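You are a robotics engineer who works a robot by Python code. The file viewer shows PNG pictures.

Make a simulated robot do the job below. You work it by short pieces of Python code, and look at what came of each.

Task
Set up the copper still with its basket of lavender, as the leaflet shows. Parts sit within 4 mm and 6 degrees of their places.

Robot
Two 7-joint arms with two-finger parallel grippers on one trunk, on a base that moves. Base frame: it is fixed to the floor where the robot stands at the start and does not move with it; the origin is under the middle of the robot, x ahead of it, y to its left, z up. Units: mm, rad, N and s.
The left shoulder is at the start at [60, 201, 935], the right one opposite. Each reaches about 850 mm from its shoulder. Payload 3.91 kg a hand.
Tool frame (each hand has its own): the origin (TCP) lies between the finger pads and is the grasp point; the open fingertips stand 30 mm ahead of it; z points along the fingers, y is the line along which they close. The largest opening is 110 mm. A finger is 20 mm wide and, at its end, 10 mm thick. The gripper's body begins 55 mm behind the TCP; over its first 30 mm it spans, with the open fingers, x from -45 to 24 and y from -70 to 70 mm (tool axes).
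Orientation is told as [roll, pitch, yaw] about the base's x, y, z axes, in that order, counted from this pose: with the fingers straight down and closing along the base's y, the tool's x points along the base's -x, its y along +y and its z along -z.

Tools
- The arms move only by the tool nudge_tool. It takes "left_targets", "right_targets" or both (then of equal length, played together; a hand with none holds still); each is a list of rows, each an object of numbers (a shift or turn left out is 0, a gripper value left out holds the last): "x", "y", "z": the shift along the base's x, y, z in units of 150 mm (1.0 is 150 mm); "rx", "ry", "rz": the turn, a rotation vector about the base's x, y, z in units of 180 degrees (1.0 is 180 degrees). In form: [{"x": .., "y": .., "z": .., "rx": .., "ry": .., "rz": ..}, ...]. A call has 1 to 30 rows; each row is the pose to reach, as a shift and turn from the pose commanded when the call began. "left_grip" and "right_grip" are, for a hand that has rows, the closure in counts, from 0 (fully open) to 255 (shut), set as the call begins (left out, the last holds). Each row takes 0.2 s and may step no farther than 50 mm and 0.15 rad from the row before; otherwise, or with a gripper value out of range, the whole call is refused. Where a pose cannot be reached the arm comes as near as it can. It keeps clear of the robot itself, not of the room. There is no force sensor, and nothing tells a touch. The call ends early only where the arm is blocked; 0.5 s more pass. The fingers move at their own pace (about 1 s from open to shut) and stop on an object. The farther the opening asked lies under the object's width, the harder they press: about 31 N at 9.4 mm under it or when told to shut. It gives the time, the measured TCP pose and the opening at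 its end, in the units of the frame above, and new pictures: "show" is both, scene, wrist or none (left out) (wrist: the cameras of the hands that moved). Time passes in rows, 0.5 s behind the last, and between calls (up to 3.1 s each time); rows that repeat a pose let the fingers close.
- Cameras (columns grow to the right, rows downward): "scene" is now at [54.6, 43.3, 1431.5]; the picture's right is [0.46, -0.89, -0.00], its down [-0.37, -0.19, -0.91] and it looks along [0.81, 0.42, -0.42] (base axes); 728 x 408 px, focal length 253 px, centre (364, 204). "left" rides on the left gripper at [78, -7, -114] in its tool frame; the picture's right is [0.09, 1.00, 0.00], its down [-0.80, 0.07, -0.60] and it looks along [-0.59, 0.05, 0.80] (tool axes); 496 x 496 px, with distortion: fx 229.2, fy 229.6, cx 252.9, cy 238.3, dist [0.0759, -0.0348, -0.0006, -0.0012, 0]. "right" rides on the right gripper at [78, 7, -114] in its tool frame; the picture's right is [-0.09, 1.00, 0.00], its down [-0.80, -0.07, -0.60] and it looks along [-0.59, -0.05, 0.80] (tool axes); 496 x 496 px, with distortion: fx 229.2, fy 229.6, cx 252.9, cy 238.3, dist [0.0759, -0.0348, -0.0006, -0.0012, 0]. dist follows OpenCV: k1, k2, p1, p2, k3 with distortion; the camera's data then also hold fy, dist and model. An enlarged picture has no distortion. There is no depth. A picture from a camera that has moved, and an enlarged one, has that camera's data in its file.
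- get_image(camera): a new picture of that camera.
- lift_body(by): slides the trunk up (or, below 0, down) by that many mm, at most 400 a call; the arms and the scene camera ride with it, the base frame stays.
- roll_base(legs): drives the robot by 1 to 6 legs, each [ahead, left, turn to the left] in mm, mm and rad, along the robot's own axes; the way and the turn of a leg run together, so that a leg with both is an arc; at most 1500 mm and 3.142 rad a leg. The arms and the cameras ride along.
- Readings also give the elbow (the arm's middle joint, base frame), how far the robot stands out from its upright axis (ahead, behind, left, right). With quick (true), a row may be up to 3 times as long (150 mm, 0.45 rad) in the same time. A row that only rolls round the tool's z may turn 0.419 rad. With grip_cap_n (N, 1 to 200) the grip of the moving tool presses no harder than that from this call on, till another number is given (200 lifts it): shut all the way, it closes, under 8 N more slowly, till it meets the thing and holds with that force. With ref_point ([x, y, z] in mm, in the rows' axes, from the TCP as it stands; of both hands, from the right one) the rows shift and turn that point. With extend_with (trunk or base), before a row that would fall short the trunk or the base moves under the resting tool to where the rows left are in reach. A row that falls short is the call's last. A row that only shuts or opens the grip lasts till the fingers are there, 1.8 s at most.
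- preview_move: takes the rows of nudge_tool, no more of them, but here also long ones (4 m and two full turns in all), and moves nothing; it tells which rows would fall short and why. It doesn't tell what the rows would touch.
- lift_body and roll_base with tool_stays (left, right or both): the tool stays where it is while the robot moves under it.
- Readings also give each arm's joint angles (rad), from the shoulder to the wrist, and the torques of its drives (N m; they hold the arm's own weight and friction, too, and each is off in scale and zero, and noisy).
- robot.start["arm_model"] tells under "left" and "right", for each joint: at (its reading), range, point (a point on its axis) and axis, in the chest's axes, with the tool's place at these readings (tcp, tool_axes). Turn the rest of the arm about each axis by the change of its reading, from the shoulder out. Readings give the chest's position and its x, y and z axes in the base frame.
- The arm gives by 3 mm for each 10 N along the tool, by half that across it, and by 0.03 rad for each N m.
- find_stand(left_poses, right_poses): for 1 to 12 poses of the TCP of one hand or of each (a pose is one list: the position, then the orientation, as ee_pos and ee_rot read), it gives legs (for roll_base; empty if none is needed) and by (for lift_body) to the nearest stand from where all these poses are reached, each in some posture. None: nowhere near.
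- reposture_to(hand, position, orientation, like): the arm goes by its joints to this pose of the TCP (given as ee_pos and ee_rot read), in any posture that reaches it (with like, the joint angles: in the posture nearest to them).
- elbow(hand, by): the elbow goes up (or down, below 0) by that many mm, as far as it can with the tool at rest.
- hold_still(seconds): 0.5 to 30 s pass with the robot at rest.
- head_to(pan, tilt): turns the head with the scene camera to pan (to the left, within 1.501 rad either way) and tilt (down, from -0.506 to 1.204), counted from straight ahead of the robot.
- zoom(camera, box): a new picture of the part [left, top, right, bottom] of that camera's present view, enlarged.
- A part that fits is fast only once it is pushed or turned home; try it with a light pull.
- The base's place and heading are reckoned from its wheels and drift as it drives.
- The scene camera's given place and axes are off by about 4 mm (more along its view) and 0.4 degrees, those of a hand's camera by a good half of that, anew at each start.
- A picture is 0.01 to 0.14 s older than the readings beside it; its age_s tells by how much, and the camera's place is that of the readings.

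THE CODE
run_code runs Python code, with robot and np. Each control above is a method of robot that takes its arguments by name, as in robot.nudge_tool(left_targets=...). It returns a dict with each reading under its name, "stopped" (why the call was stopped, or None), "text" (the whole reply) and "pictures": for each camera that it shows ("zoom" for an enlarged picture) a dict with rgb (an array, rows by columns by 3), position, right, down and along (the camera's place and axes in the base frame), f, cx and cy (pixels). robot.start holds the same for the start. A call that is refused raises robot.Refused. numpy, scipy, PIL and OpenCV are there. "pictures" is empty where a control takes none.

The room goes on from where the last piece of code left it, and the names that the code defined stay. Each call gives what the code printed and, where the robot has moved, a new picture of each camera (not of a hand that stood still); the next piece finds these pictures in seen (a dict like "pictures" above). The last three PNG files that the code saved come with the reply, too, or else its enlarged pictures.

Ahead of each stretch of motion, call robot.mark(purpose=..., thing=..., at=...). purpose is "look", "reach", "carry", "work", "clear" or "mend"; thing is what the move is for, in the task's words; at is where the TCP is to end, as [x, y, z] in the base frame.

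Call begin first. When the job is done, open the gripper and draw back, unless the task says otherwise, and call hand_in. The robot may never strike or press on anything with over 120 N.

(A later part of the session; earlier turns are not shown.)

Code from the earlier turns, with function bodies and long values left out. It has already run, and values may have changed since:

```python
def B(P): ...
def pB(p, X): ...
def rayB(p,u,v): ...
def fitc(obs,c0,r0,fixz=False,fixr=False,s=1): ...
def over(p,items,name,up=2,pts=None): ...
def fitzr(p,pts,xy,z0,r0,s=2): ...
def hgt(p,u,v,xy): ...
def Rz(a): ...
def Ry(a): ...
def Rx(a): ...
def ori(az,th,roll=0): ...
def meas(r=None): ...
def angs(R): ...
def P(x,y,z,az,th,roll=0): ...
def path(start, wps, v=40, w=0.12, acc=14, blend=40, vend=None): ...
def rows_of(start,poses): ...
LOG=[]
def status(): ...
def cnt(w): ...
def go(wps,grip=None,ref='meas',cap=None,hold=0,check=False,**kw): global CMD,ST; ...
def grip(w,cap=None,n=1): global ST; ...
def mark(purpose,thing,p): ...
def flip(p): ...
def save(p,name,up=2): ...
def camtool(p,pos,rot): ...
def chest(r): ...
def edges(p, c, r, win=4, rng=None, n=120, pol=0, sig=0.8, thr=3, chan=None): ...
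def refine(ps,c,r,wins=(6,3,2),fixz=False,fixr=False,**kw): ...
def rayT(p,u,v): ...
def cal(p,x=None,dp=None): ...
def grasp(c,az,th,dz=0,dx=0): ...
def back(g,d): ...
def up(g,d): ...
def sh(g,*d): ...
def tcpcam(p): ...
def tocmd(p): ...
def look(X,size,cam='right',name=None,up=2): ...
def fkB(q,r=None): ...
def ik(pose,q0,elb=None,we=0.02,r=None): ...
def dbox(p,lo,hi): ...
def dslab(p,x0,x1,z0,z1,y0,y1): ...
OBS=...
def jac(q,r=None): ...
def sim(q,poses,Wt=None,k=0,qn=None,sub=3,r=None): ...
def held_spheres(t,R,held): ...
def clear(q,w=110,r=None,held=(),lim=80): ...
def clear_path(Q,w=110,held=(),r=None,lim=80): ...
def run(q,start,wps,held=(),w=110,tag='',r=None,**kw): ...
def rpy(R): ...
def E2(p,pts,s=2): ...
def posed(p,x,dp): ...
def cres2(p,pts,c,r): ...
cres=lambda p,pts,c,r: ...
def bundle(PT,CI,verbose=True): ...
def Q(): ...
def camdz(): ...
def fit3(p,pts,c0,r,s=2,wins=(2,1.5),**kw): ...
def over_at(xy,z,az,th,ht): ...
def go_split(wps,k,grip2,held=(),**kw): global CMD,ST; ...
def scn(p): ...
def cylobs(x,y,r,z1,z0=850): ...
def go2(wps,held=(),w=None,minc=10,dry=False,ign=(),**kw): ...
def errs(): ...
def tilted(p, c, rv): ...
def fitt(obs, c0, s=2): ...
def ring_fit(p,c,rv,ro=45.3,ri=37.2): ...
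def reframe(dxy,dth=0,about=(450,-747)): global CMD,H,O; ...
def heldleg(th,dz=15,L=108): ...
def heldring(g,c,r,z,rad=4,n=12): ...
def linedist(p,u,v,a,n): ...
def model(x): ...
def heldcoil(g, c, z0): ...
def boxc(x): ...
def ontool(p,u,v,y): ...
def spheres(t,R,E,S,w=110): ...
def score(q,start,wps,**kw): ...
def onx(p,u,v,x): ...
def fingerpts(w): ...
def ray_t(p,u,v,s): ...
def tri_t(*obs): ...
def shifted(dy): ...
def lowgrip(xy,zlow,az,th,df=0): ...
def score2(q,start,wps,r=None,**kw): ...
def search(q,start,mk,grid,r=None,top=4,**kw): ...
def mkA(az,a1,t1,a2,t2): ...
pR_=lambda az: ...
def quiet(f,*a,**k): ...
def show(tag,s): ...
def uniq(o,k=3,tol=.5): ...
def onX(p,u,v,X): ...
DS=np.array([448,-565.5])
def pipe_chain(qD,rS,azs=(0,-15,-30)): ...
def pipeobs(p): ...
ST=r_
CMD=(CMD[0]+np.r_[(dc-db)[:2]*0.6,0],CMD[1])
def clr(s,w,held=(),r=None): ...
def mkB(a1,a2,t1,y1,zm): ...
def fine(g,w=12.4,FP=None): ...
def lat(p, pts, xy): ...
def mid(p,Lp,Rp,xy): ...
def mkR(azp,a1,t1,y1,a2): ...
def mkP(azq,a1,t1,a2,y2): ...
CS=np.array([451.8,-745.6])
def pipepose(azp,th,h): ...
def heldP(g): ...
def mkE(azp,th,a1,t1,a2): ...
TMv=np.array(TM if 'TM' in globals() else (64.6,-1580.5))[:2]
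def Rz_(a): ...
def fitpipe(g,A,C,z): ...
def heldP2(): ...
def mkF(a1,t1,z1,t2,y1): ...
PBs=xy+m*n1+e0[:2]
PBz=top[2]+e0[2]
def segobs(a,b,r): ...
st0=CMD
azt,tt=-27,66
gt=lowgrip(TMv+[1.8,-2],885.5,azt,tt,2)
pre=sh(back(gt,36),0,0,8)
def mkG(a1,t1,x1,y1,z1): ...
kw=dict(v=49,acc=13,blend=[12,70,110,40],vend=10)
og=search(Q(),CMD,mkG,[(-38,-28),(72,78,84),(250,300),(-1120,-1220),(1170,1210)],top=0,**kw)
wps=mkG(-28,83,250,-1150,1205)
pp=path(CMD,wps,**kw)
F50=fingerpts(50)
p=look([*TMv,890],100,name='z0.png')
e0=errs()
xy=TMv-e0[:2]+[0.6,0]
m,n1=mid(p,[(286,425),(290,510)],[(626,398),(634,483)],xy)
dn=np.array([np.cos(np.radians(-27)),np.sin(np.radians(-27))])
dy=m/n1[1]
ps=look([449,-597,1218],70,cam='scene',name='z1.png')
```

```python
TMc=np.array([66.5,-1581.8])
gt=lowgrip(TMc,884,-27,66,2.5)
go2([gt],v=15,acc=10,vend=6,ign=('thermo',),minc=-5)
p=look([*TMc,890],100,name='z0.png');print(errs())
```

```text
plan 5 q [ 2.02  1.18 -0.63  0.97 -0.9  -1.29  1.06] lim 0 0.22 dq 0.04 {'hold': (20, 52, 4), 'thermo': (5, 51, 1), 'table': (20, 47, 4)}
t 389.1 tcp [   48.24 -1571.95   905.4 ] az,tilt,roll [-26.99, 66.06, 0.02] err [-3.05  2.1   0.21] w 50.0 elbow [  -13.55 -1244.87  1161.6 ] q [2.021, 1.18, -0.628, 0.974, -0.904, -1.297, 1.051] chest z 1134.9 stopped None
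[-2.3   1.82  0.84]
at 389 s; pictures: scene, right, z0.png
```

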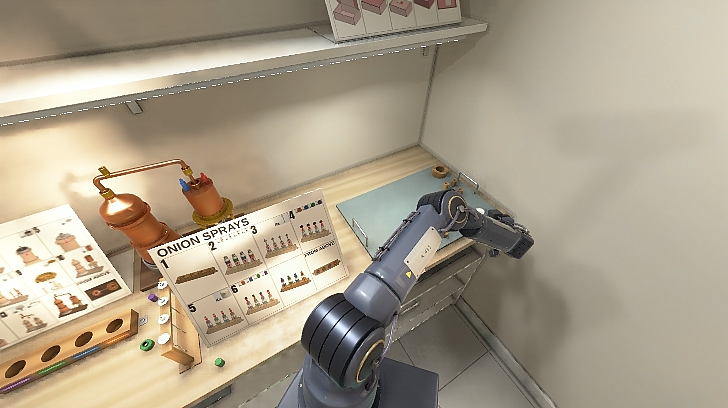

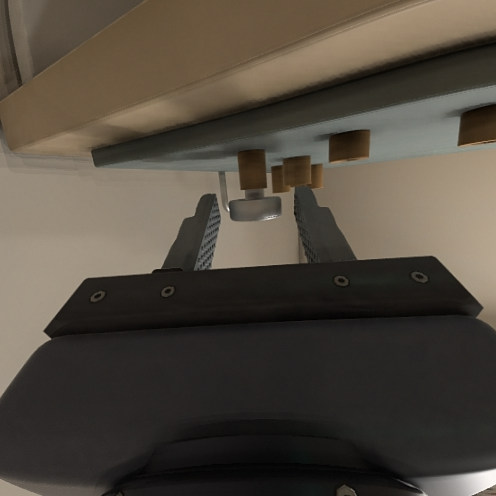

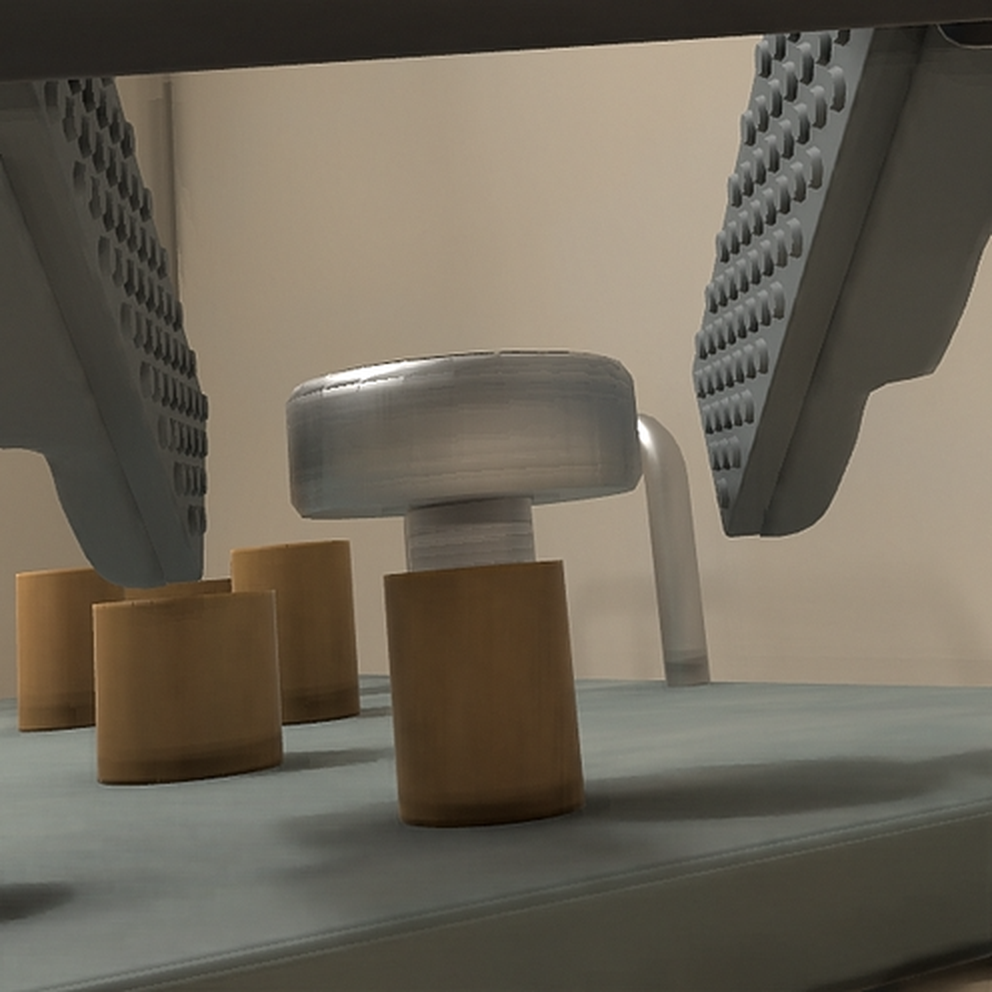

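```python
m,n1=mid(p,[(286,410),(292,505)],[(635,392),(641,478)],TMc)
grip(0,cap=18)
p=look([*TMc,890],100,name='z0.png');print(errs())
```

```text
L [[16.43, 899.2], [16.35, 890.22]] R [[-17.16, 898.19], [-16.88, 890.04]] dia 33.41 mid [-0.36 -0.26]
t 390.2 tcp [   48.11 -1571.8    905.4 ] az,tilt,roll [-26.9, 66.12, 0.14] err [-3.18  2.25  0.21] w 32.5 elbow [  -13.08 -1246.46  1160.9 ] q [2.023, 1.182, -0.628, 0.972, -0.904, -1.297, 1.052] chest z 1134.9 stopped None
[-2.78  1.85  0.67]
at 390 s; pictures: scene, right, z0.png
```

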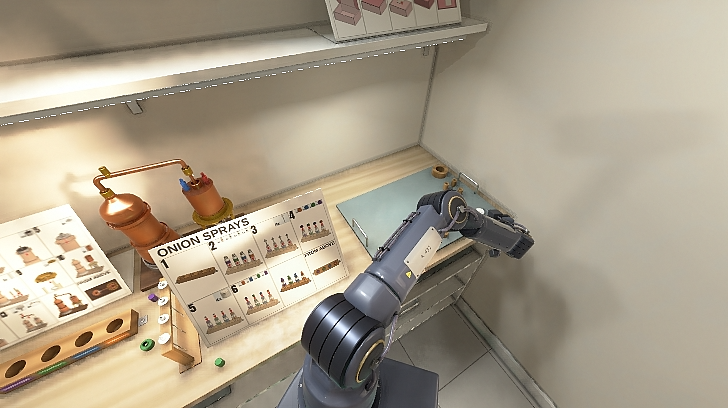

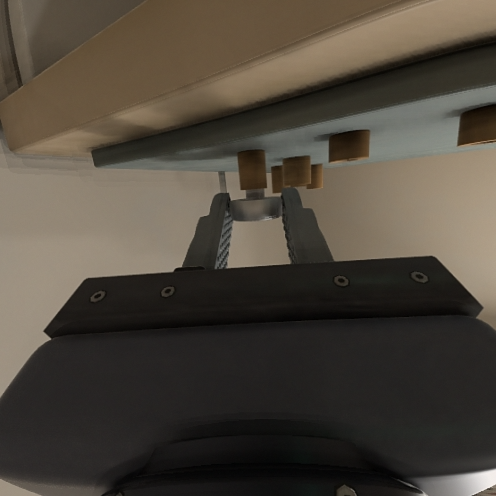

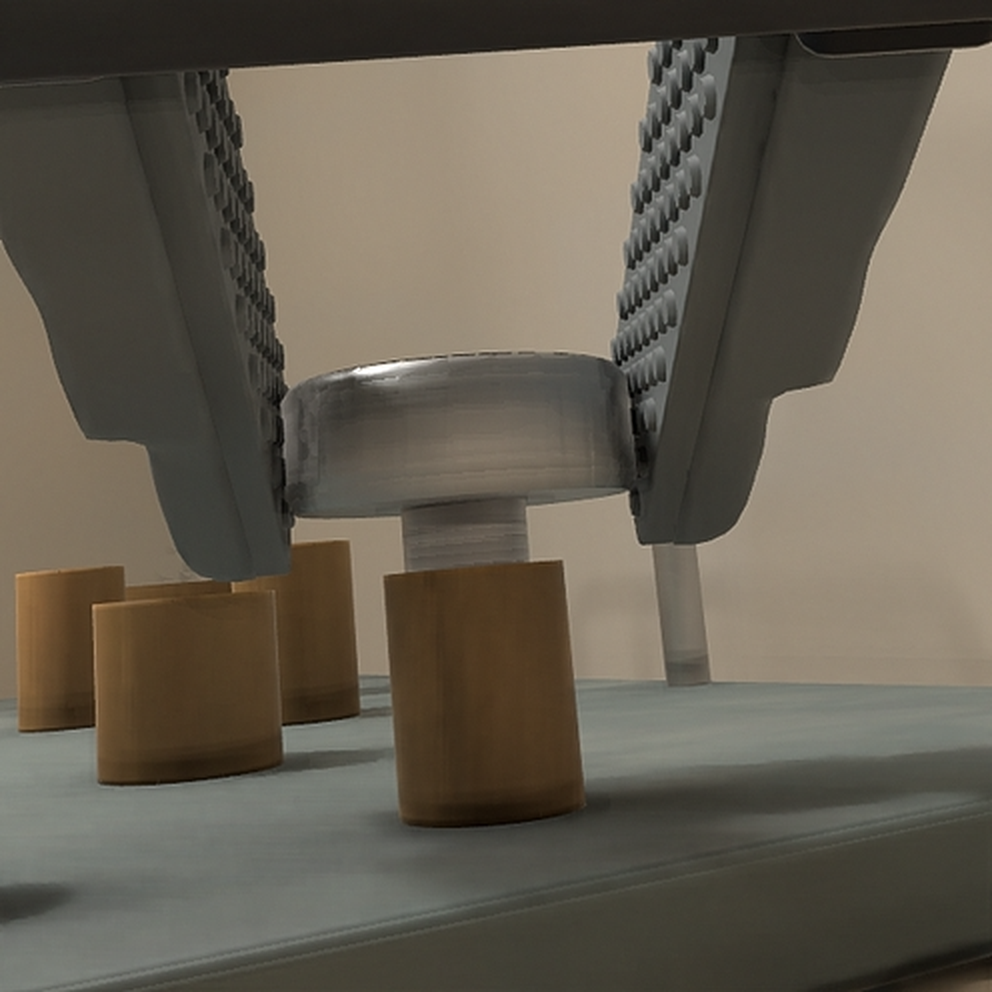

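```python
gT=CMD
mark('carry','thermometer',lowgrip(PBs,PBz+0.5,-26,66,1.3))
go([up(CMD,32)],ref='cmd',v=12,acc=8,vend=9)
p=look([*TMc,912],70,name='z0.png');print(errs())
```

```text
t 391.4 tcp [   49.92 -1571.13   938.2 ] az,tilt,roll [-26.91, 65.89, 0.16] err [-1.37  2.92  1.01] w 32.5 elbow [   -9.55 -1243.2   1183.5 ] q [2.014, 1.107, -0.648, 1.025, -0.937, -1.316, 1.086] chest z 1134.9 stopped None
[-2.39  2.43  1.56]
at 391 s; pictures: scene, right, z0.png
```

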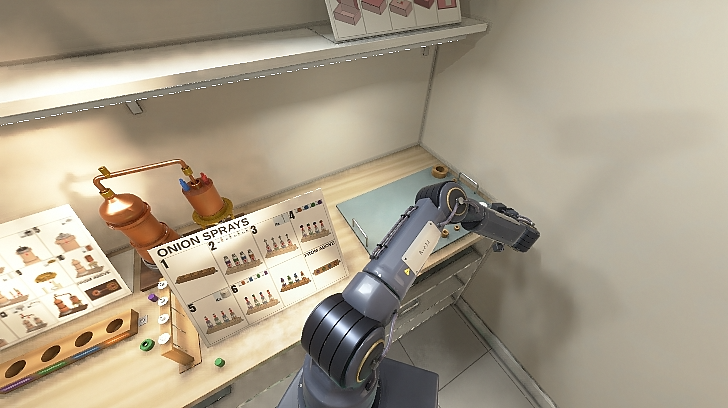

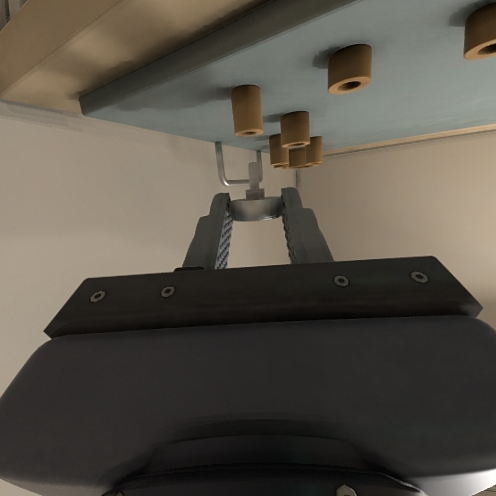

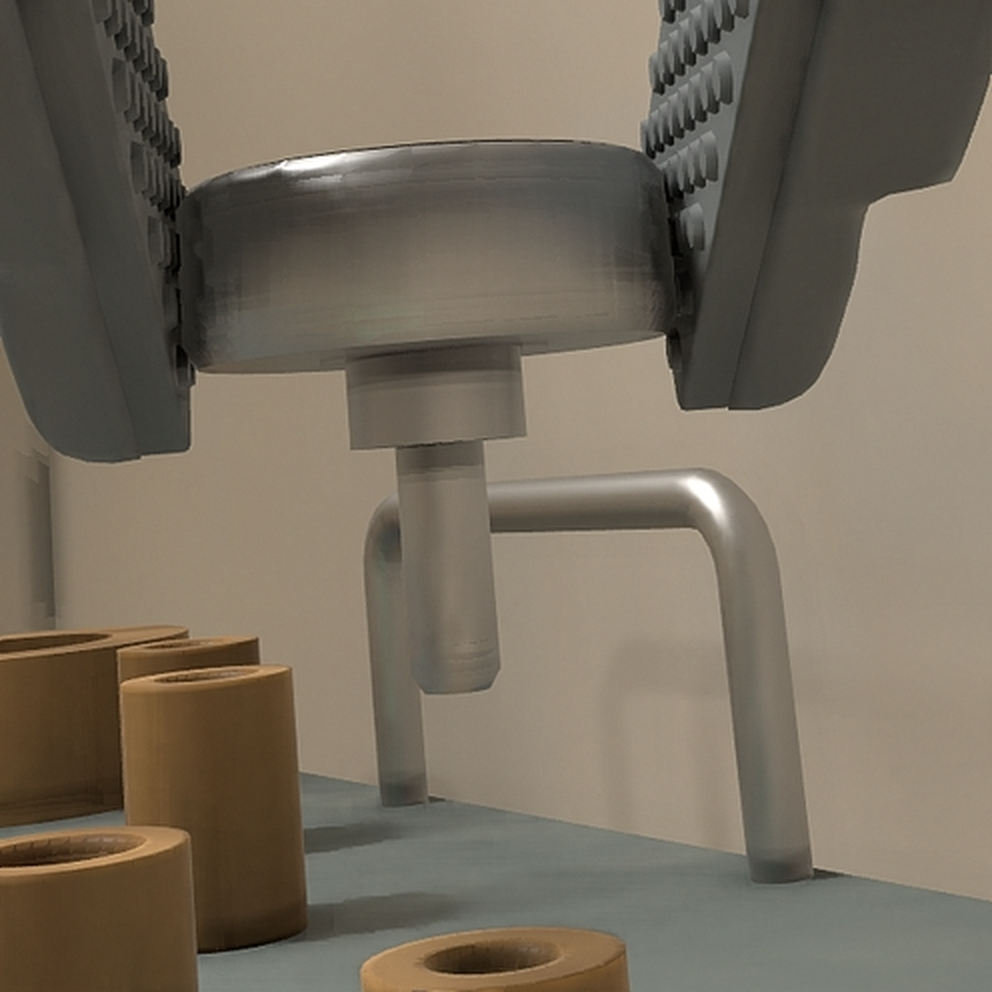

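```python
xy=np.array([67.6,-1582.3])
m,n1=mid(p,[(397,458),(412,662)],[(483,450),(499,657)],xy)
mc,_=mid(p,[(346,372),(351,445)],[(520,355),(526,432)],xy)
xy=xy+m*n1
tip=hgt(p,457/2,692/2,xy);cb=hgt(p,437/2,443/2,xy);print(tip,cb,'stem',cb[2]-tip[2])
TT=CMD[1].T@(np.array([*xy,tip[2]])-CMD[0]);SL=cb[2]-tip[2];print(TT)
g0=CMD;upv=g0[1].T@[0,0,1.]
hT=[(*(TT+upv*h),r) for h,r in[(3,3),(9,3),(15,3),(20,6)]]+[(*(TT+upv*(SL+12)+g0[1].T@[10.5*np.cos(a),10.5*np.sin(a),0]),6.5) for a in np.linspace(0,6.28,8,endpoint=False)]
OBS.pop('thermo',None)
eS=np.array([-2.7,2.0,0.6])
hq=over_at(PBs-eS[:2],PBz-eS[2]+3.2,-25.8,66,TT);print(hq[0])
def mkH(a1,t1,x1,y1,z1,t2): return [sh(up(g0,60),10,25,0),P(x1,y1,z1,a1,t1),P(385,-760,1270,-26,t2),sh(hq,-22,0,2),hq]
kw=dict(v=49,acc=13,blend=[60,110,70,10],vend=7)
oh=search(Q(),CMD,mkH,[(-42,-32),(80,86),(260,300),(-1200,),(1190,1215),(68,72)],top=0,**kw)
for s in oh[:8]:show('H',s);print('      ',clr(s,33,hT))
C0=B(scn(ps)['position']);print('scene cam',C0)
def occl(q,X,w=33):
    t,R,pts=fkB(q);L=spheres(t,R,pts[3],pts[1],w);d=(X-C0)/np.linalg.norm(X-C0);v=L[:,:3]-C0
    dist=np.linalg.norm(v-np.outer(v@d,d),axis=1)-L[:,3];return [(int(i),round(dist[i])) for i in np.argsort(dist)[:4]]
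print(occl(oh[0]['q'],np.array([*PBs,PBz])),occl(oh[0]['q'],np.array([*PBs,PBz+38])),'pipe pose:',occl(np.array([0.086,0.934,0.667,0.768,1.196,-1.536,-1.709]),np.array([*PBs,1235])))
```

```text
L [[3.12, 914.46], [3.15, 901.24]] R [[-2.71, 914.5], [-2.62, 901.08]] dia 5.8 mid [0.21 0.26]
  L [[6.13, 920.43], [6.15, 915.57]] R [[-5.76, 920.59], [-5.71, 915.44]] dia 11.88 mid [0.19 0.22]
[   67.76 -1582.     899.1 ] [   67.77 -1581.99   915.22] stem 16.119435199218742
[27.36  0.29 32.2 ]
[ 433.79 -591.07 1270.34]
H (-42, 86, 300, -1200, 1190, 72) [-0.09  0.97  0.23  0.6   1.47 -1.48 -1.72] lim 0.25 dq 0.26 n 30 tot 14.4 cost 18.0
       {'onion': (12, 45, 14), 'shelf': (20, 22, 29), 'pipeS': (3, 55, 28)}
H (-42, 86, 300, -1200, 1190, 68) [-0.1   0.97  0.22  0.6   1.48 -1.48 -1.71] lim 0.25 dq 0.26 n 30 tot 14.4 cost 18.0
       {'onion': (13, 45, 14), 'shelf': (20, 22, 29), 'pipeS': (3, 55, 28)}
H (-42, 86, 300, -1200, 1215, 72) [-0.08  0.97  0.3   0.6   1.42 -1.5  -1.72] lim 0.25 dq 0.29 n 30 tot 14.6 cost 18.2
       {'onion': (22, 45, 14), 'shelf': (20, 22, 29), 'pipeS': (3, 55, 28)}
H (-32, 86, 300, -1200, 1190, 72) [-0.07  0.97  0.31  0.6   1.41 -1.5  -1.72] lim 0.25 dq 0.24 n 30 tot 14.6 cost 18.2
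       {'onion': (21, 45, 14), 'shelf': (20, 22, 29), 'pipeS': (3, 55, 28)}
H (-42, 86, 300, -1200, 1215, 68) [-0.08  0.97  0.28  0.6   1.43 -1.5  -1.72] lim 0.25 dq 0.29 n 30 tot 14.7 cost 18.3
       {'onion': (24, 45, 14), 'shelf': (20, 22, 29), 'pipeS': (3, 55, 28)}
H (-32, 86, 300, -1200, 1190, 68) [-0.08  0.97  0.3   0.6   1.41 -1.5  -1.72] lim 0.25 dq 0.25 n 30 tot 14.7 cost 18.3
       {'onion': (23, 45, 14), 'shelf': (20, 22, 29), 'pipeS': (3, 55, 28)}
H (-42, 86, 260, -1200, 1190, 72) [-0.06  0.98  0.34  0.6   1.38 -1.51 -1.72] lim 0.25 dq 0.27 n 30 tot 14.7 cost 18.3
       {'onion': (35, 45, 16), 'shelf': (20, 22, 29), 'pipeS': (3, 55, 28)}
H (-42, 86, 260, -1200, 1190, 68) [-0.07  0.98  0.33  0.6   1.39 -1.51 -1.72] lim 0.25 dq 0.27 n 30 tot 14.8 cost 18.4
       {'onion': (39, 45, 15), 'shelf': (20, 22, 29), 'pipeS': (3, 55, 28)}
scene cam [-268.89 -889.04 1595.55]
[(13, 3), (14, 3), (27, 8), (12, 11)] [(48, -4), (49, -2), (51, -1), (25, 5)] pipe pose: [(15, -12), (14, -8), (16, -5), (27, -4)]
at 391 s; pictures: none, as the robot has not moved
```

```python
wps=mkH(-42,86,272,-1200,1185,68);wps[-2]=sh(hq,-22,0,3)
pp=path(CMD,wps,**kw)
for x in pp[-5:]: print((x[0]+x[1]@TT).round(1))
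go2(wps,held=hT,ign=('pipeS',),minc=8,**kw)
p=look([*PBs,PBz+10],70,name='z0.png');print(errs())
ps3=look([449,-597,1240],90,cam='scene',name='z1.png')
```

```text
[ 423.2 -633.3 1234.7]
[ 426.7 -609.9 1235.1]
[ 437.  -598.8 1234.1]
[ 447.  -598.8 1232.7]
[ 450.4 -598.8 1232.2]
plan 30 q [-0.08  0.97  0.29  0.6   1.42 -1.5  -1.72] lim 0 0.25 dq 0.26 {'onion': (30, 45, 14), 'shelf': (20, 42, 26), 'pipeS': (17, 55, 26)}
t 398.5 tcp [ 431.45 -588.66 1270.  ] az,tilt,roll [-25.65, 66.41, 0.21] err [-2.35  2.41 -0.34] w 32.5 elbow [  93.75 -773.28 1327.  ] q [-0.079, 0.948, 0.284, 0.642, 1.421, -1.497, -1.688] chest z 1135.3 stopped None
[-2.02  2.29  0.4 ]
at 399 s; pictures: scene, right, z0.png, z1.png
```

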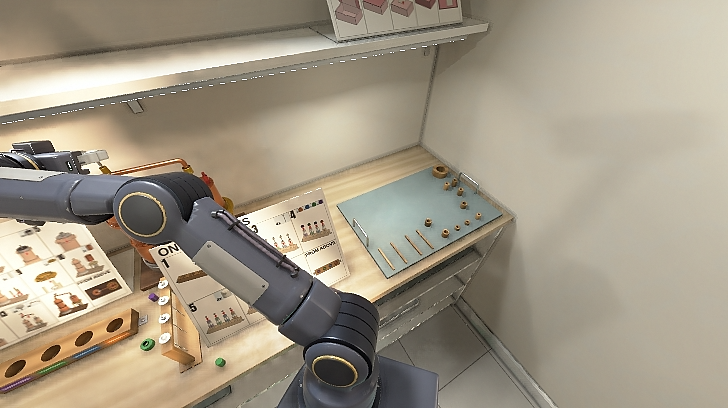

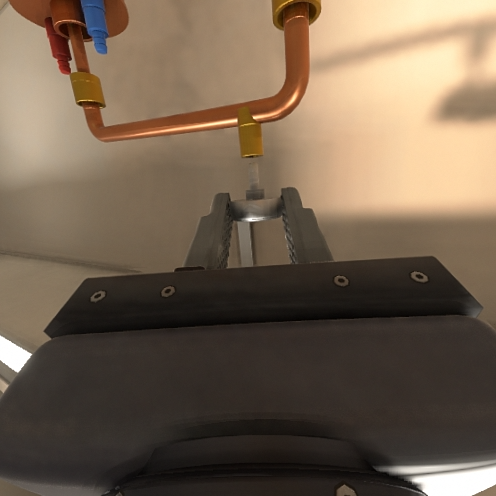

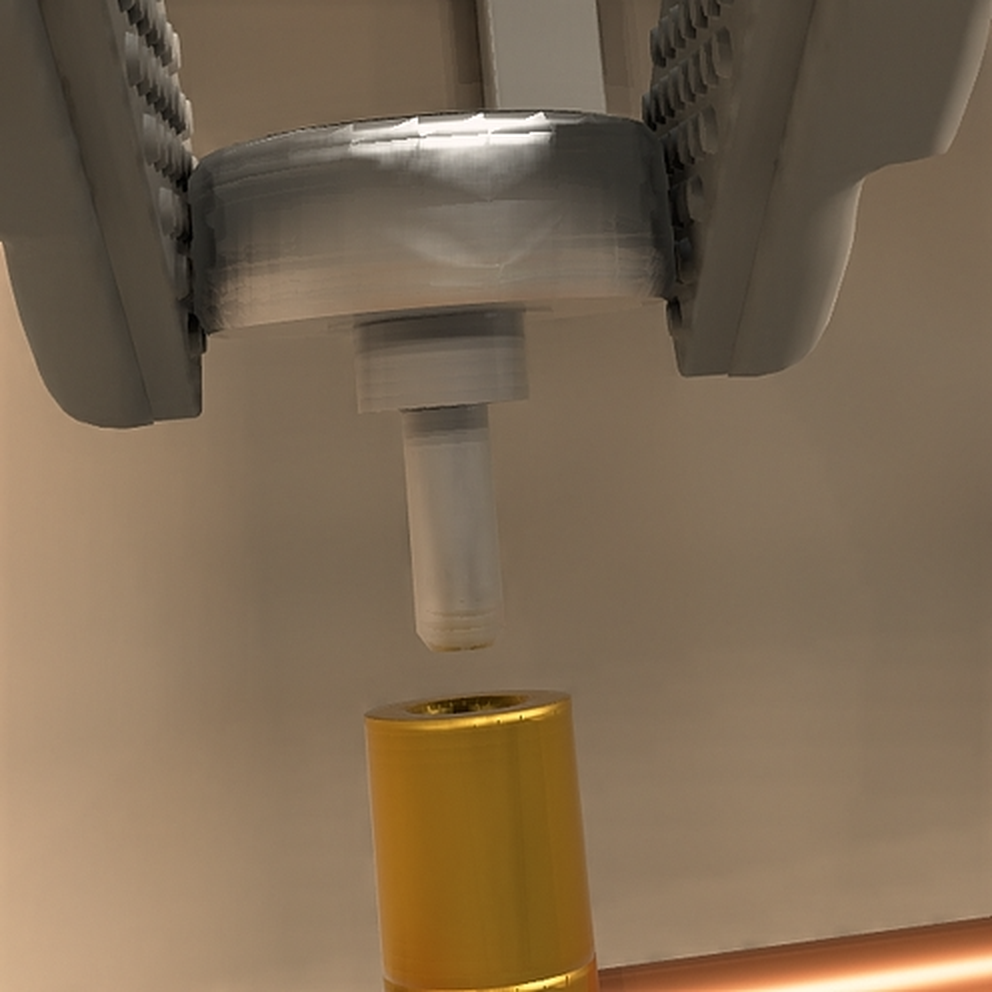

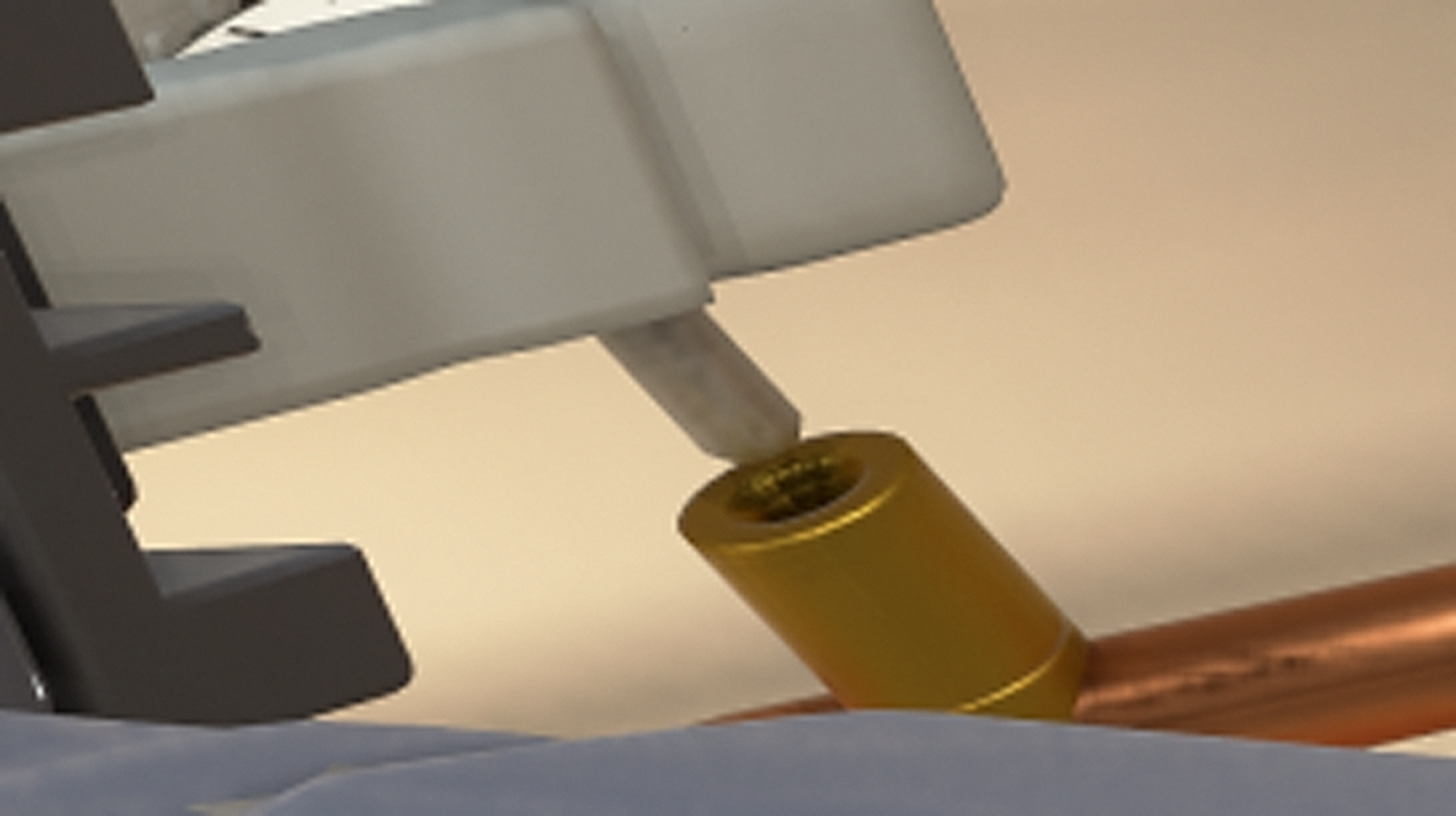

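```python
nz=CMD[0]+CMD[1]@TT;print(nz)
m1,n1=mid(p,[(402,425),(416,628)],[(487,418),(502,622)],nz[:2])
m2,_=mid(p,[(365,735),(383,965)],[(574,715),(594,945)],nz[:2])
m3,n2=mid(ps3,[(605,345),(698,444)],[(712,318),(798,412)],PBs)
m4,_=mid(ps3,[(695,549),(830,692)],[(912,447),(1060,610)],PBs)
d=np.linalg.solve(np.array([n1,n2]),[m2-m1,m4-m3]);print(n1,n2,'socket-stem',d)
sc=nz[:2]+d
print(fitzr(p,[(364,717),(572,697),(470,722),(410,725),(530,713),(480,690)],sc,1229,6.8),fitzr(p,[(406,711),(529,699),(468,714),(468,696)],sc,1229,4),'tip',hgt(p,461/2,650/2,nz[:2]))
```

```text
[ 450.38 -598.77 1232.25]
  L [[3.09, 1247.64], [3.21, 1234.22]] R [[-2.79, 1247.61], [-2.61, 1234.11]] dia 5.85 mid [0.15 0.3 ]
  L [[7.14, 1227.73], [7.04, 1213.5]] R [[-6.88, 1227.8], [-6.79, 1213.51]] dia 13.93 mid [0.13 0.12]
  L [[2.05, 1247.73], [2.01, 1238.92]] R [[-3.75, 1246.73], [-3.74, 1238.36]] dia 5.78 mid [-0.85 -0.87]
  L [[6.47, 1232.15], [6.47, 1218.89]] R [[-7.45, 1232.99], [-7.44, 1217.84]] dia 13.91 mid [-0.49 -0.49]
[0.46 0.89] [-0.38  0.93] socket-stem [-0.56  0.18]
(array([1228.88,    7.13]), np.float64(0.29280050286980924)) (array([1228.98,    4.35]), np.float64(0.17179433603563452)) tip [ 450.52 -598.5  1232.54]
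at 399 s; pictures: none, as the robot has not moved
```

```python
go([sh(CMD,-0.4,0.1,-2.5),sh(CMD,-0.4,0.1,-19)],ref='cmd',v=4,acc=4,blend=1,hold=1)
p=look([*PBs,PBz+2],70,name='z0.png');print(errs());camdz()
ps3=look([449,-597,1235],90,cam='scene',name='z1.png')
```

```text
t 400.0 tcp [ 430.81 -588.69 1254.6 ] az,tilt,roll [-25.48, 66.87, 0.47] err [-2.58  2.28  3.26] w 32.5 elbow [  97.76 -776.01 1327.9 ] q [-0.063, 0.944, 0.281, 0.703, 1.412, -1.489, -1.628] chest z 1135.4 stopped None
[-2.93  1.68  4.44]
cam-cmd [-2.99  1.58  4.41] meas-cmd [-2.58  2.28  3.26] fk-cmd [-3.21  1.17  5.64] tq [-5.68, -13.77, 1.46, -2.75, 0.38, -0.28, 0.04]
at 400 s; pictures: scene, right, z0.png, z1.png
```

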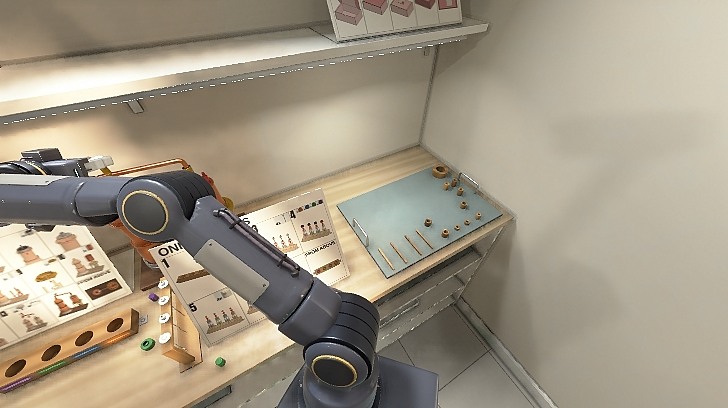

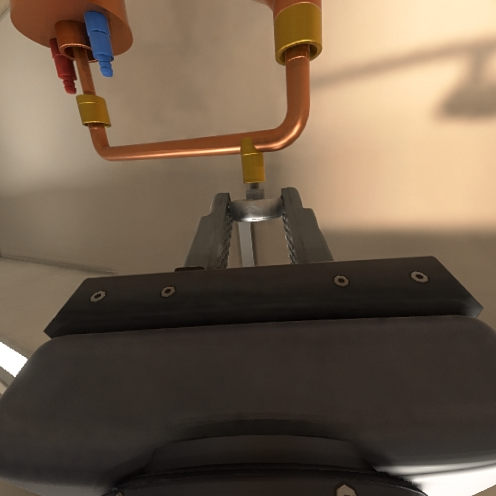

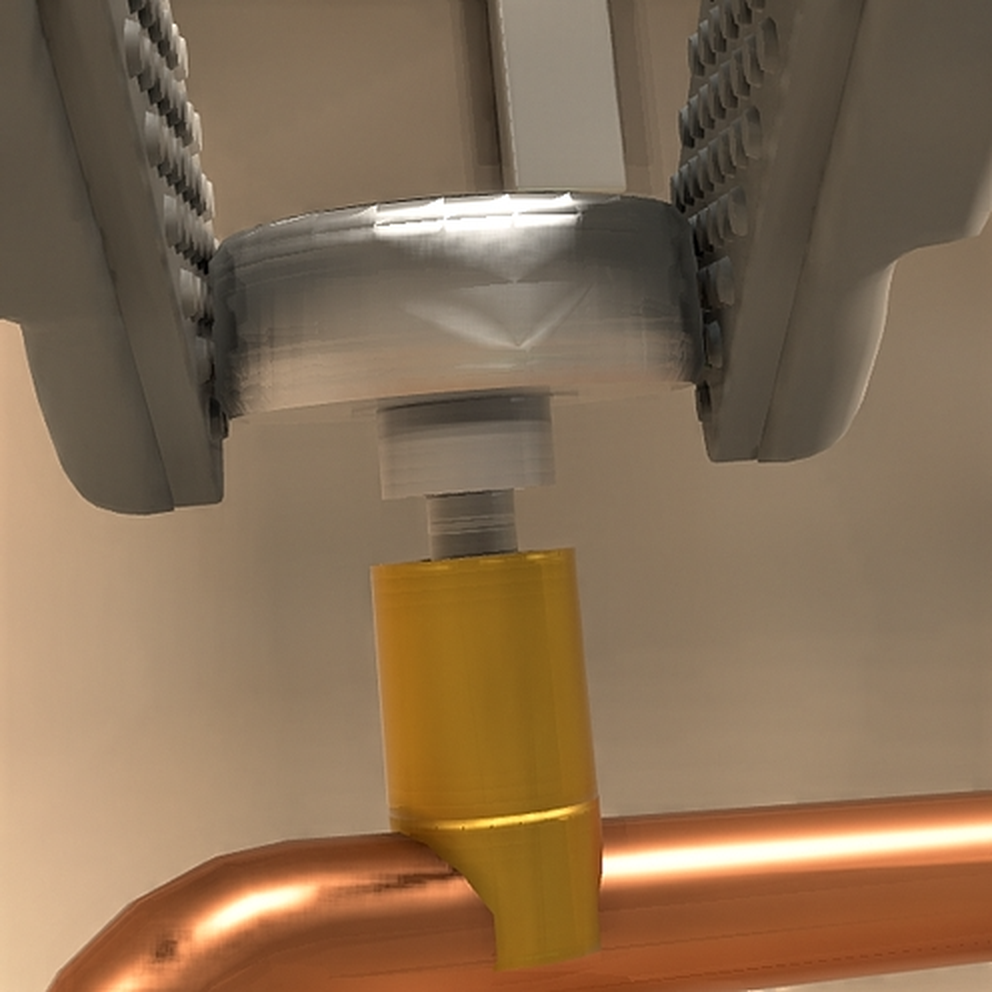

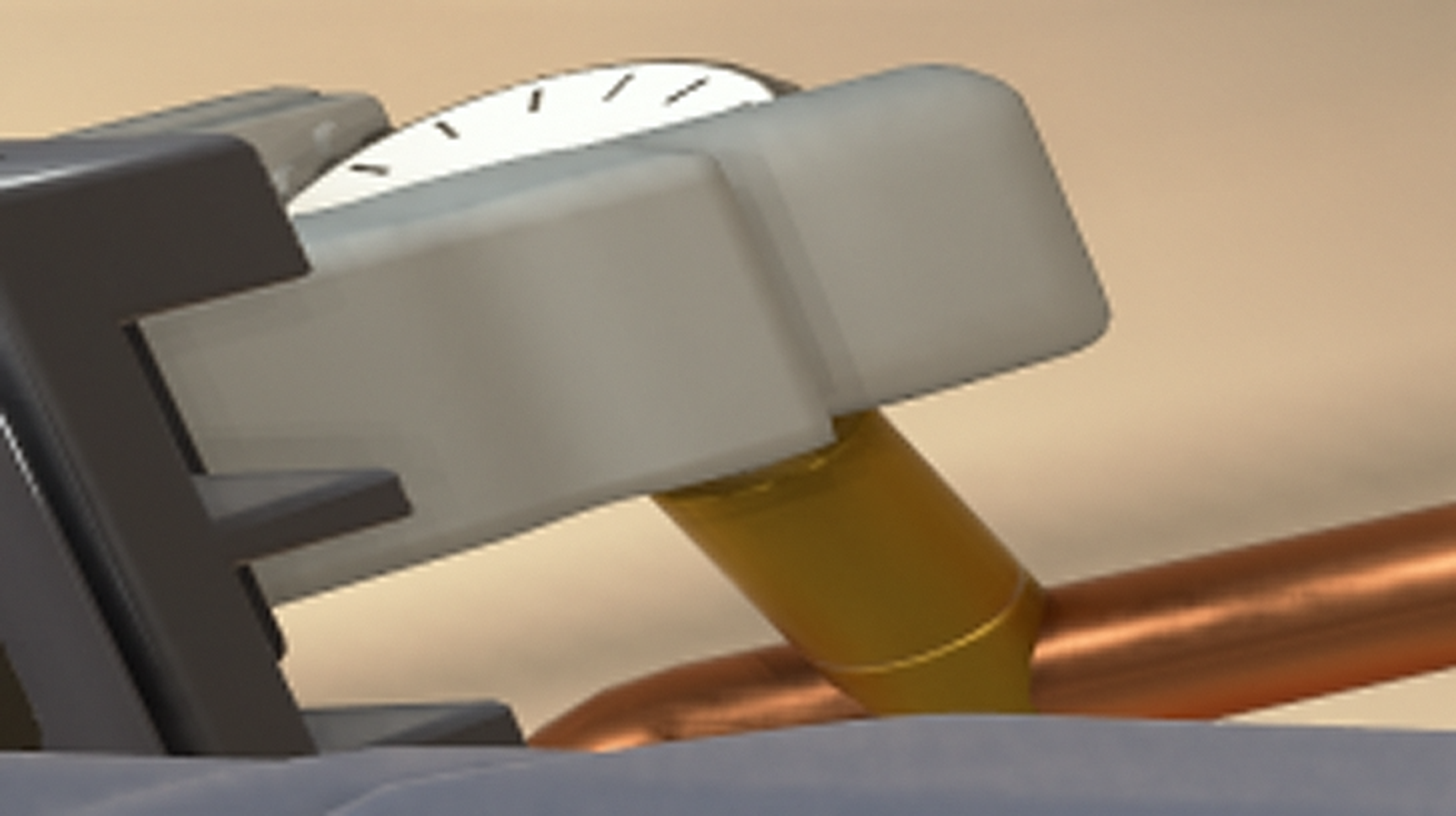

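```python
nz=CMD[0]+CMD[1]@TT
zc=hgt(p,468/2,492/2,nz[:2])[2];zs_=hgt(p,473/2,557/2,nz[:2])[2];zl_=hgt(p,493/2,803/2,nz[:2])[2]
print('collar',zc,'socket top',zs_,'gap',zc-zs_,'line (edges)',hgt(p,389/2,808/2,nz[:2])[2],hgt(p,598/2,797/2,nz[:2])[2])
def Jv(q):
    t=fkB(q)[0];return np.stack([(fkB(q+1e-4*np.eye(7)[i])[0]-t)/1e-4 for i in range(7)],1)/1000
def force(s1,s0):
    dt=np.array(s1['right_joint torques'])-np.array(s0['right_joint torques']);J=Jv(np.array(s1['right_joint angles']))
    return np.linalg.lstsq(J.T,dt,rcond=None)[0].round(1),(J[2]@dt/(J[2]@J[2])).round(1)
print(force(LOG[-1][1],LOG[-2][1]))
for c,s in LOG[-34:]: print(s['time'],c[0].round(1),(B(s['right_ee_pos'])-c[0]).round(1) if 'right_ee_pos' in s else '',s['right_joint torques'])
```

```text
collar 1229.8375184100626 socket top 1225.531751210065 gap 4.30576719999749 line (edges) 1210.0773835295183 1209.5451100083383
(array([ 1.6, -1.2, -7. ]), np.float64(-6.7))
312.6 [ 442.6 -747.1 1202.8] [ 0.4 -3.1 -0.4] [-6.99, -15.23, 1.51, -5.19, -0.45, -0.74, -0.02]
314.1 [ 442.6 -746.8 1182.8] [-0.7 -1.5 -0.5] [-7.99, -16.25, 0.97, -5.01, -0.64, -0.89, 0.1]
316.2 [ 439.7 -746.8 1136.7] [-0.7 -2.6  1. ] [-8.22, -15.38, 0.59, -4.82, -0.6, -0.54, 0.07]
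317.5 [ 439.4 -746.9 1126.4] [-0.6 -1.6  3.3] [-6.99, -11.95, 0.58, -3.25, 0.05, -0.44, 0.25]
318.2 [ 439.4 -746.9 1129.2] [-0.4 -1.2  0.5] [-7.84, -15.58, 0.53, -4.61, -0.53, -0.48, 0.1]
324.7 [   59.7 -1461.6   951. ] [ 1.2 -0.5  1.1] [-0.19, -11.78, -2.72, -1.23, 0.48, -0.92, -0.02]
326.4 [   59.7 -1463.    901.3] [-1.5 -1.4  0. ] [-0.75, -12.68, -2.74, -0.66, 0.57, -0.86, 0.0]
328.1 [   60.9 -1462.5   901.3] [-1.1 -2.   0.1] [0.02, -12.49, -2.65, -0.67, 0.5, -1.04, 0.02]
329.8 [   60.9 -1462.5  1011.3] [ 0.4 -1.  -0.4] [0.34, -8.81, -1.64, -2.48, 0.31, -1.16, 0.03]
337.3 [ 442.9 -706.2 1156. ] [-1.   3.3 -0.7] [-9.4, -17.93, -3.31, -2.28, -0.82, -0.45, -0.01]
337.8 [ 444.3 -709.1 1155.5] [-1.6  3.7 -0.6] [-8.62, -17.9, -3.3, -2.63, -0.83, -0.45, -0.01]
339.9 [ 444.8 -708.7 1141.9] [-1.2  3.3  1.2] [-8.95, -17.63, -3.66, -2.03, -0.72, -0.28, -0.04]
340.6 [ 444.8 -709.  1138.9] [-2.8  2.2  2.2] [-7.29, -15.51, -2.67, -1.84, -0.23, 0.24, 0.06]
341.3 [ 444.8 -709.  1141.4] [-1.8  1.2 -0.3] [-8.91, -17.7, -3.41, -2.13, -0.75, -0.48, 0.09]
348.2 [   52.1 -1491.    918.5] [-2.5  3.2  1.7] [2.22, -16.61, -2.99, -2.3, 0.47, -0.92, -0.02]
349.4 [   62.1 -1513.7   900.7] [-1.6  1.3  0.6] [2.07, -17.07, -2.8, -2.54, 0.5, -0.81, -0.06]
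357.1 [ 446.3 -787.3 1156. ] [-1.5  4.5  0.3] [-5.31, -15.2, 1.95, -4.19, 0.83, 0.13, 0.01]
358.1 [ 448.8 -790.4 1154. ] [-3.   3.2  1.4] [-4.39, -15.91, 2.41, -4.23, 0.76, -0.06, 0.04]
359.4 [ 449.6 -789.9 1139.7] [-2.2  2.6  1.7] [-4.11, -14.54, 2.2, -3.44, 0.52, -0.03, -0.01]
360.1 [ 449.8 -789.7 1137.5] [-1.5  2.5  3.5] [-3.37, -13.86, 1.59, -3.87, 0.29, 0.2, -0.01]
360.8 [ 449.8 -789.7 1139.5] [-1.5  2.6 -0.7] [-4.84, -16.05, 2.61, -4.16, 0.73, 0.11, 0.03]
366.8 [   95.4 -1409.1   956.4] [-1.6  2.1  0.1] [2.94, -15.37, -1.54, -1.98, 0.71, -1.24, -0.02]
368.1 [  121.2 -1421.4   943.2] [-1.1  2.1  0.8] [2.57, -16.32, -1.73, -2.27, 0.64, -1.12, 0.06]
369.4 [  121.  -1421.9   941.9] [-0.9  2.5 -0.5] [3.11, -16.59, -1.66, -2.37, 0.65, -1.25, 0.04]
370.5 [  121.  -1421.9   973.9] [-0.2  1.9 -1. ] [2.73, -16.31, -1.65, -2.93, 0.72, -1.27, 0.01]
377.6 [ 434.2 -591.8 1256.4] [-2.4  3.4 -0. ] [-8.43, -18.45, 2.56, -3.02, -1.04, 0.04, 0.06]
379.1 [ 434.7 -592.3 1237.4] [-1.6  3.3 -0.6] [-8.36, -18.49, 2.82, -2.95, -1.02, 0.18, -0.02]
380.2 [ 434.7 -592.3 1232.9] [-2.2  2.7  3.7] [-7.86, -15.33, 2.47, -2.72, -0.33, -0.2, -0.05]
380.9 [ 434.7 -592.3 1237.4] [-2.7  1.7 -0. ] [-7.79, -18.18, 2.94, -2.94, -0.87, -0.01, 0.07]
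387.9 [   21.4 -1559.6   929.3] [-0.9  2.7  0.5] [4.81, -19.31, -2.63, -2.47, 0.93, -0.73, 0.05]
389.1 [   51.3 -1574.    905.2] [-3.   2.1  0.2] [5.01, -19.27, -2.45, -2.59, 0.94, -0.68, 0.11]
391.4 [   51.3 -1574.    937.2] [-1.4  2.9  1. ] [5.85, -19.36, -2.8, -2.84, 0.89, -0.79, 0.1]
398.5 [ 433.8 -591.1 1270.3] [-2.3  2.4 -0.3] [-8.37, -17.62, 1.58, -3.91, -0.96, 0.02, 0.07]
400.0 [ 433.4 -591.  1251.3] [-2.6  2.3  3.3] [-5.68, -13.77, 1.46, -2.75, 0.38, -0.28, 0.04]
at 400 s; pictures: none, as the robot has not moved
```

```python
m4b,n2=mid(ps3,[(668,513),(815,664)],[(893,421),(1030,574)],PBs)
print('socket lateral now',m4b,'before',m4)
m1,n1=mid(p,[(427,505),(431,552)],[(513,498),(517,545)],nz[:2])
m2,_=mid(p,[(372,580),(388,795)],[(577,562),(597,785)],nz[:2])
pl=look([*DS,1172],70,name='z0.png')
pr=look([*CS,1172],70,name='z1.png')
```

```text
L [[6.26, 1230.21], [6.04, 1215.97]] R [[-7.68, 1230.15], [-7.6, 1215.87]] dia 13.79 mid [-0.71 -0.78]
socket lateral now -0.7438176582810998 before -0.4859258463061944
  L [[3.07, 1229.22], [3.05, 1226.11]] R [[-2.79, 1229.17], [-2.77, 1226.06]] dia 5.84 mid [0.14 0.14]
  L [[7.15, 1224.63], [7.14, 1210.89]] R [[-6.7, 1224.59], [-6.62, 1210.3]] dia 13.8 mid [0.23 0.26]
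at 400 s; pictures: z0.png, z1.png
```

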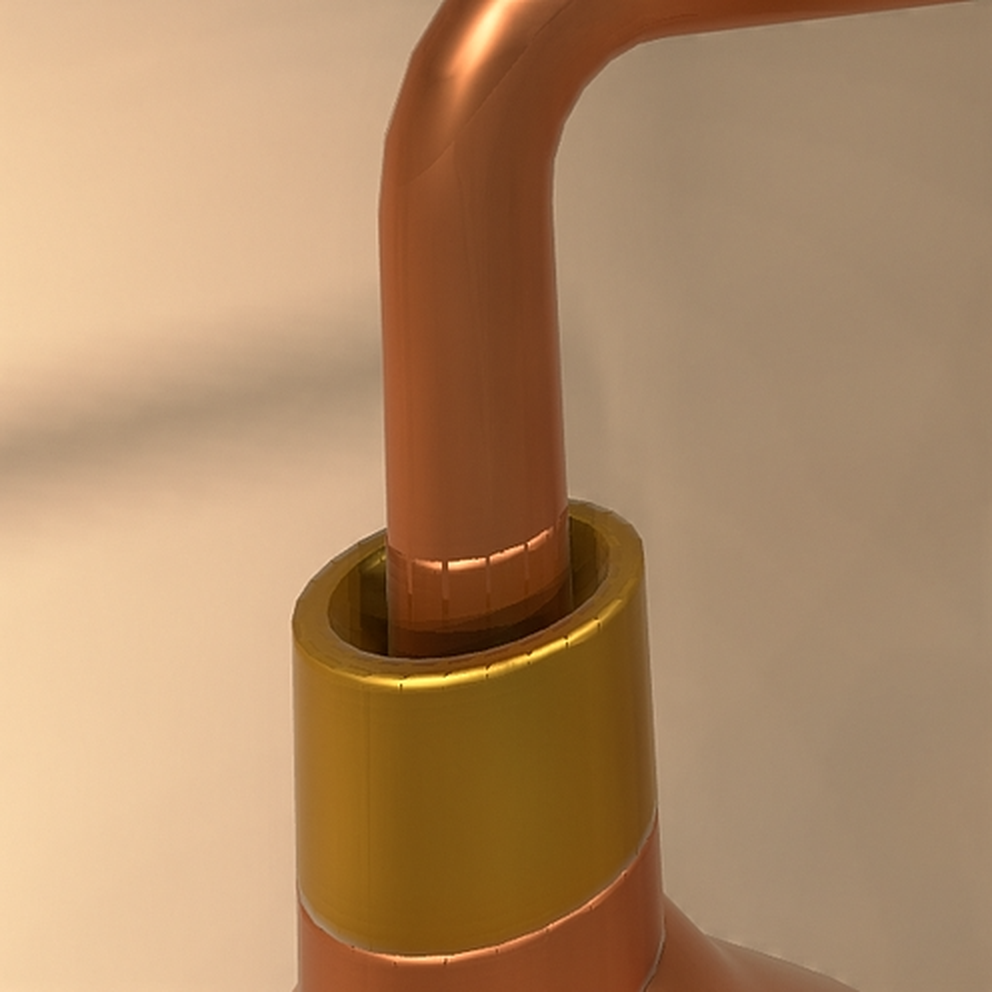

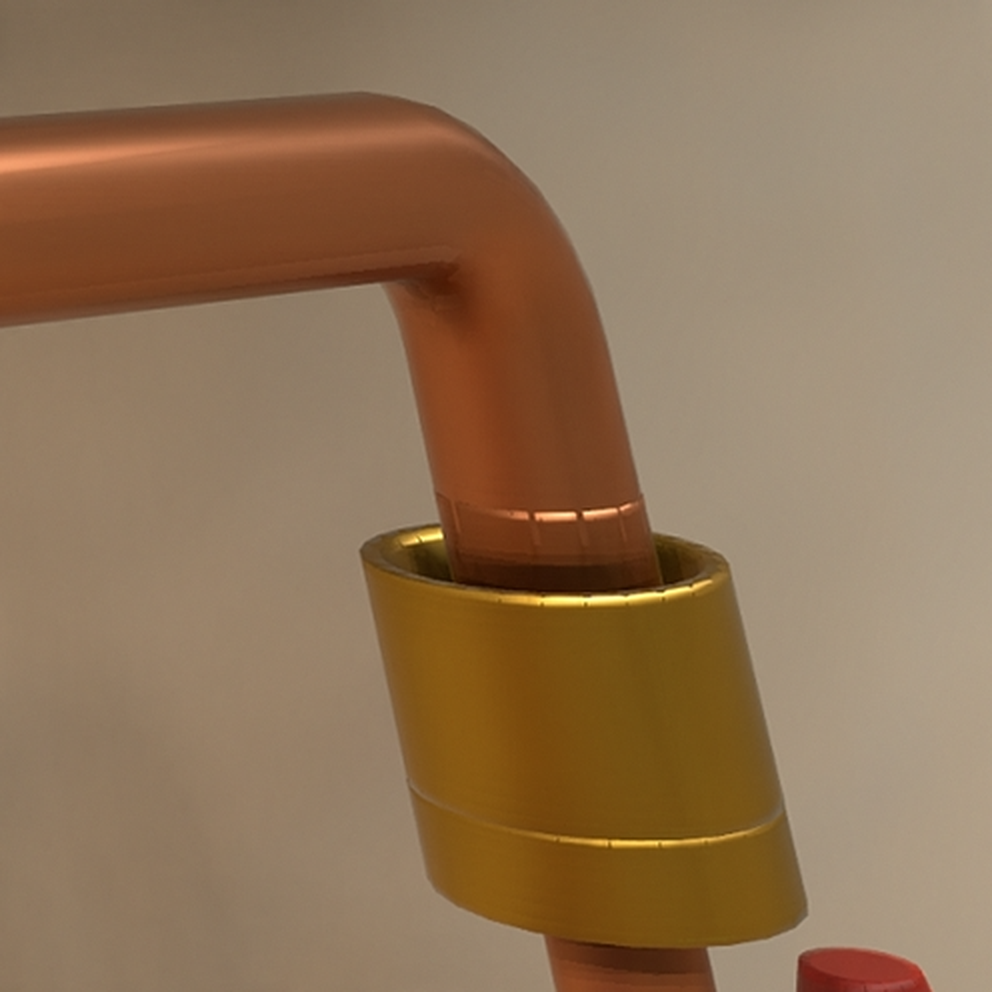

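```python
nz=CMD[0]+CMD[1]@TT;sFree=LOG[-2][1]
g2=over_at(nz[:2]+[0.5,0.1],nz[2]-6,-25.8,65.2,TT)
mark('work','thermometer',g2)
go([g2],ref='cmd',v=3,acc=4,hold=1,cap=30,grip=0)
p=look([*PBs,PBz+2],70,name='z0.png');print(errs());camdz();print(force(ST,sFree))
ps3=look([449,-597,1235],90,cam='scene',name='z1.png')
```

```text
t 400.9 tcp [ 432.24 -589.56 1250.4 ] az,tilt,roll [-25.84, 66.01, 0.26] err [-2.13  1.55  4.81] w 32.5 elbow [  99.66 -776.2  1327.5 ] q [-0.058, 0.953, 0.286, 0.693, 1.421, -1.489, -1.635] chest z 1135.4 stopped None
[-2.56  1.6   5.73]
cam-cmd [-2.34  1.52  6.26] meas-cmd [-2.13  1.55  4.81] fk-cmd [-3.19  1.72  6.13] tq [-4.51, -12.14, 1.51, -2.09, 0.8, -0.39, 0.09]
(array([  2.2,  -1.7, -10. ]), np.float64(-9.6))
at 401 s; pictures: scene, right, z0.png, z1.png
```

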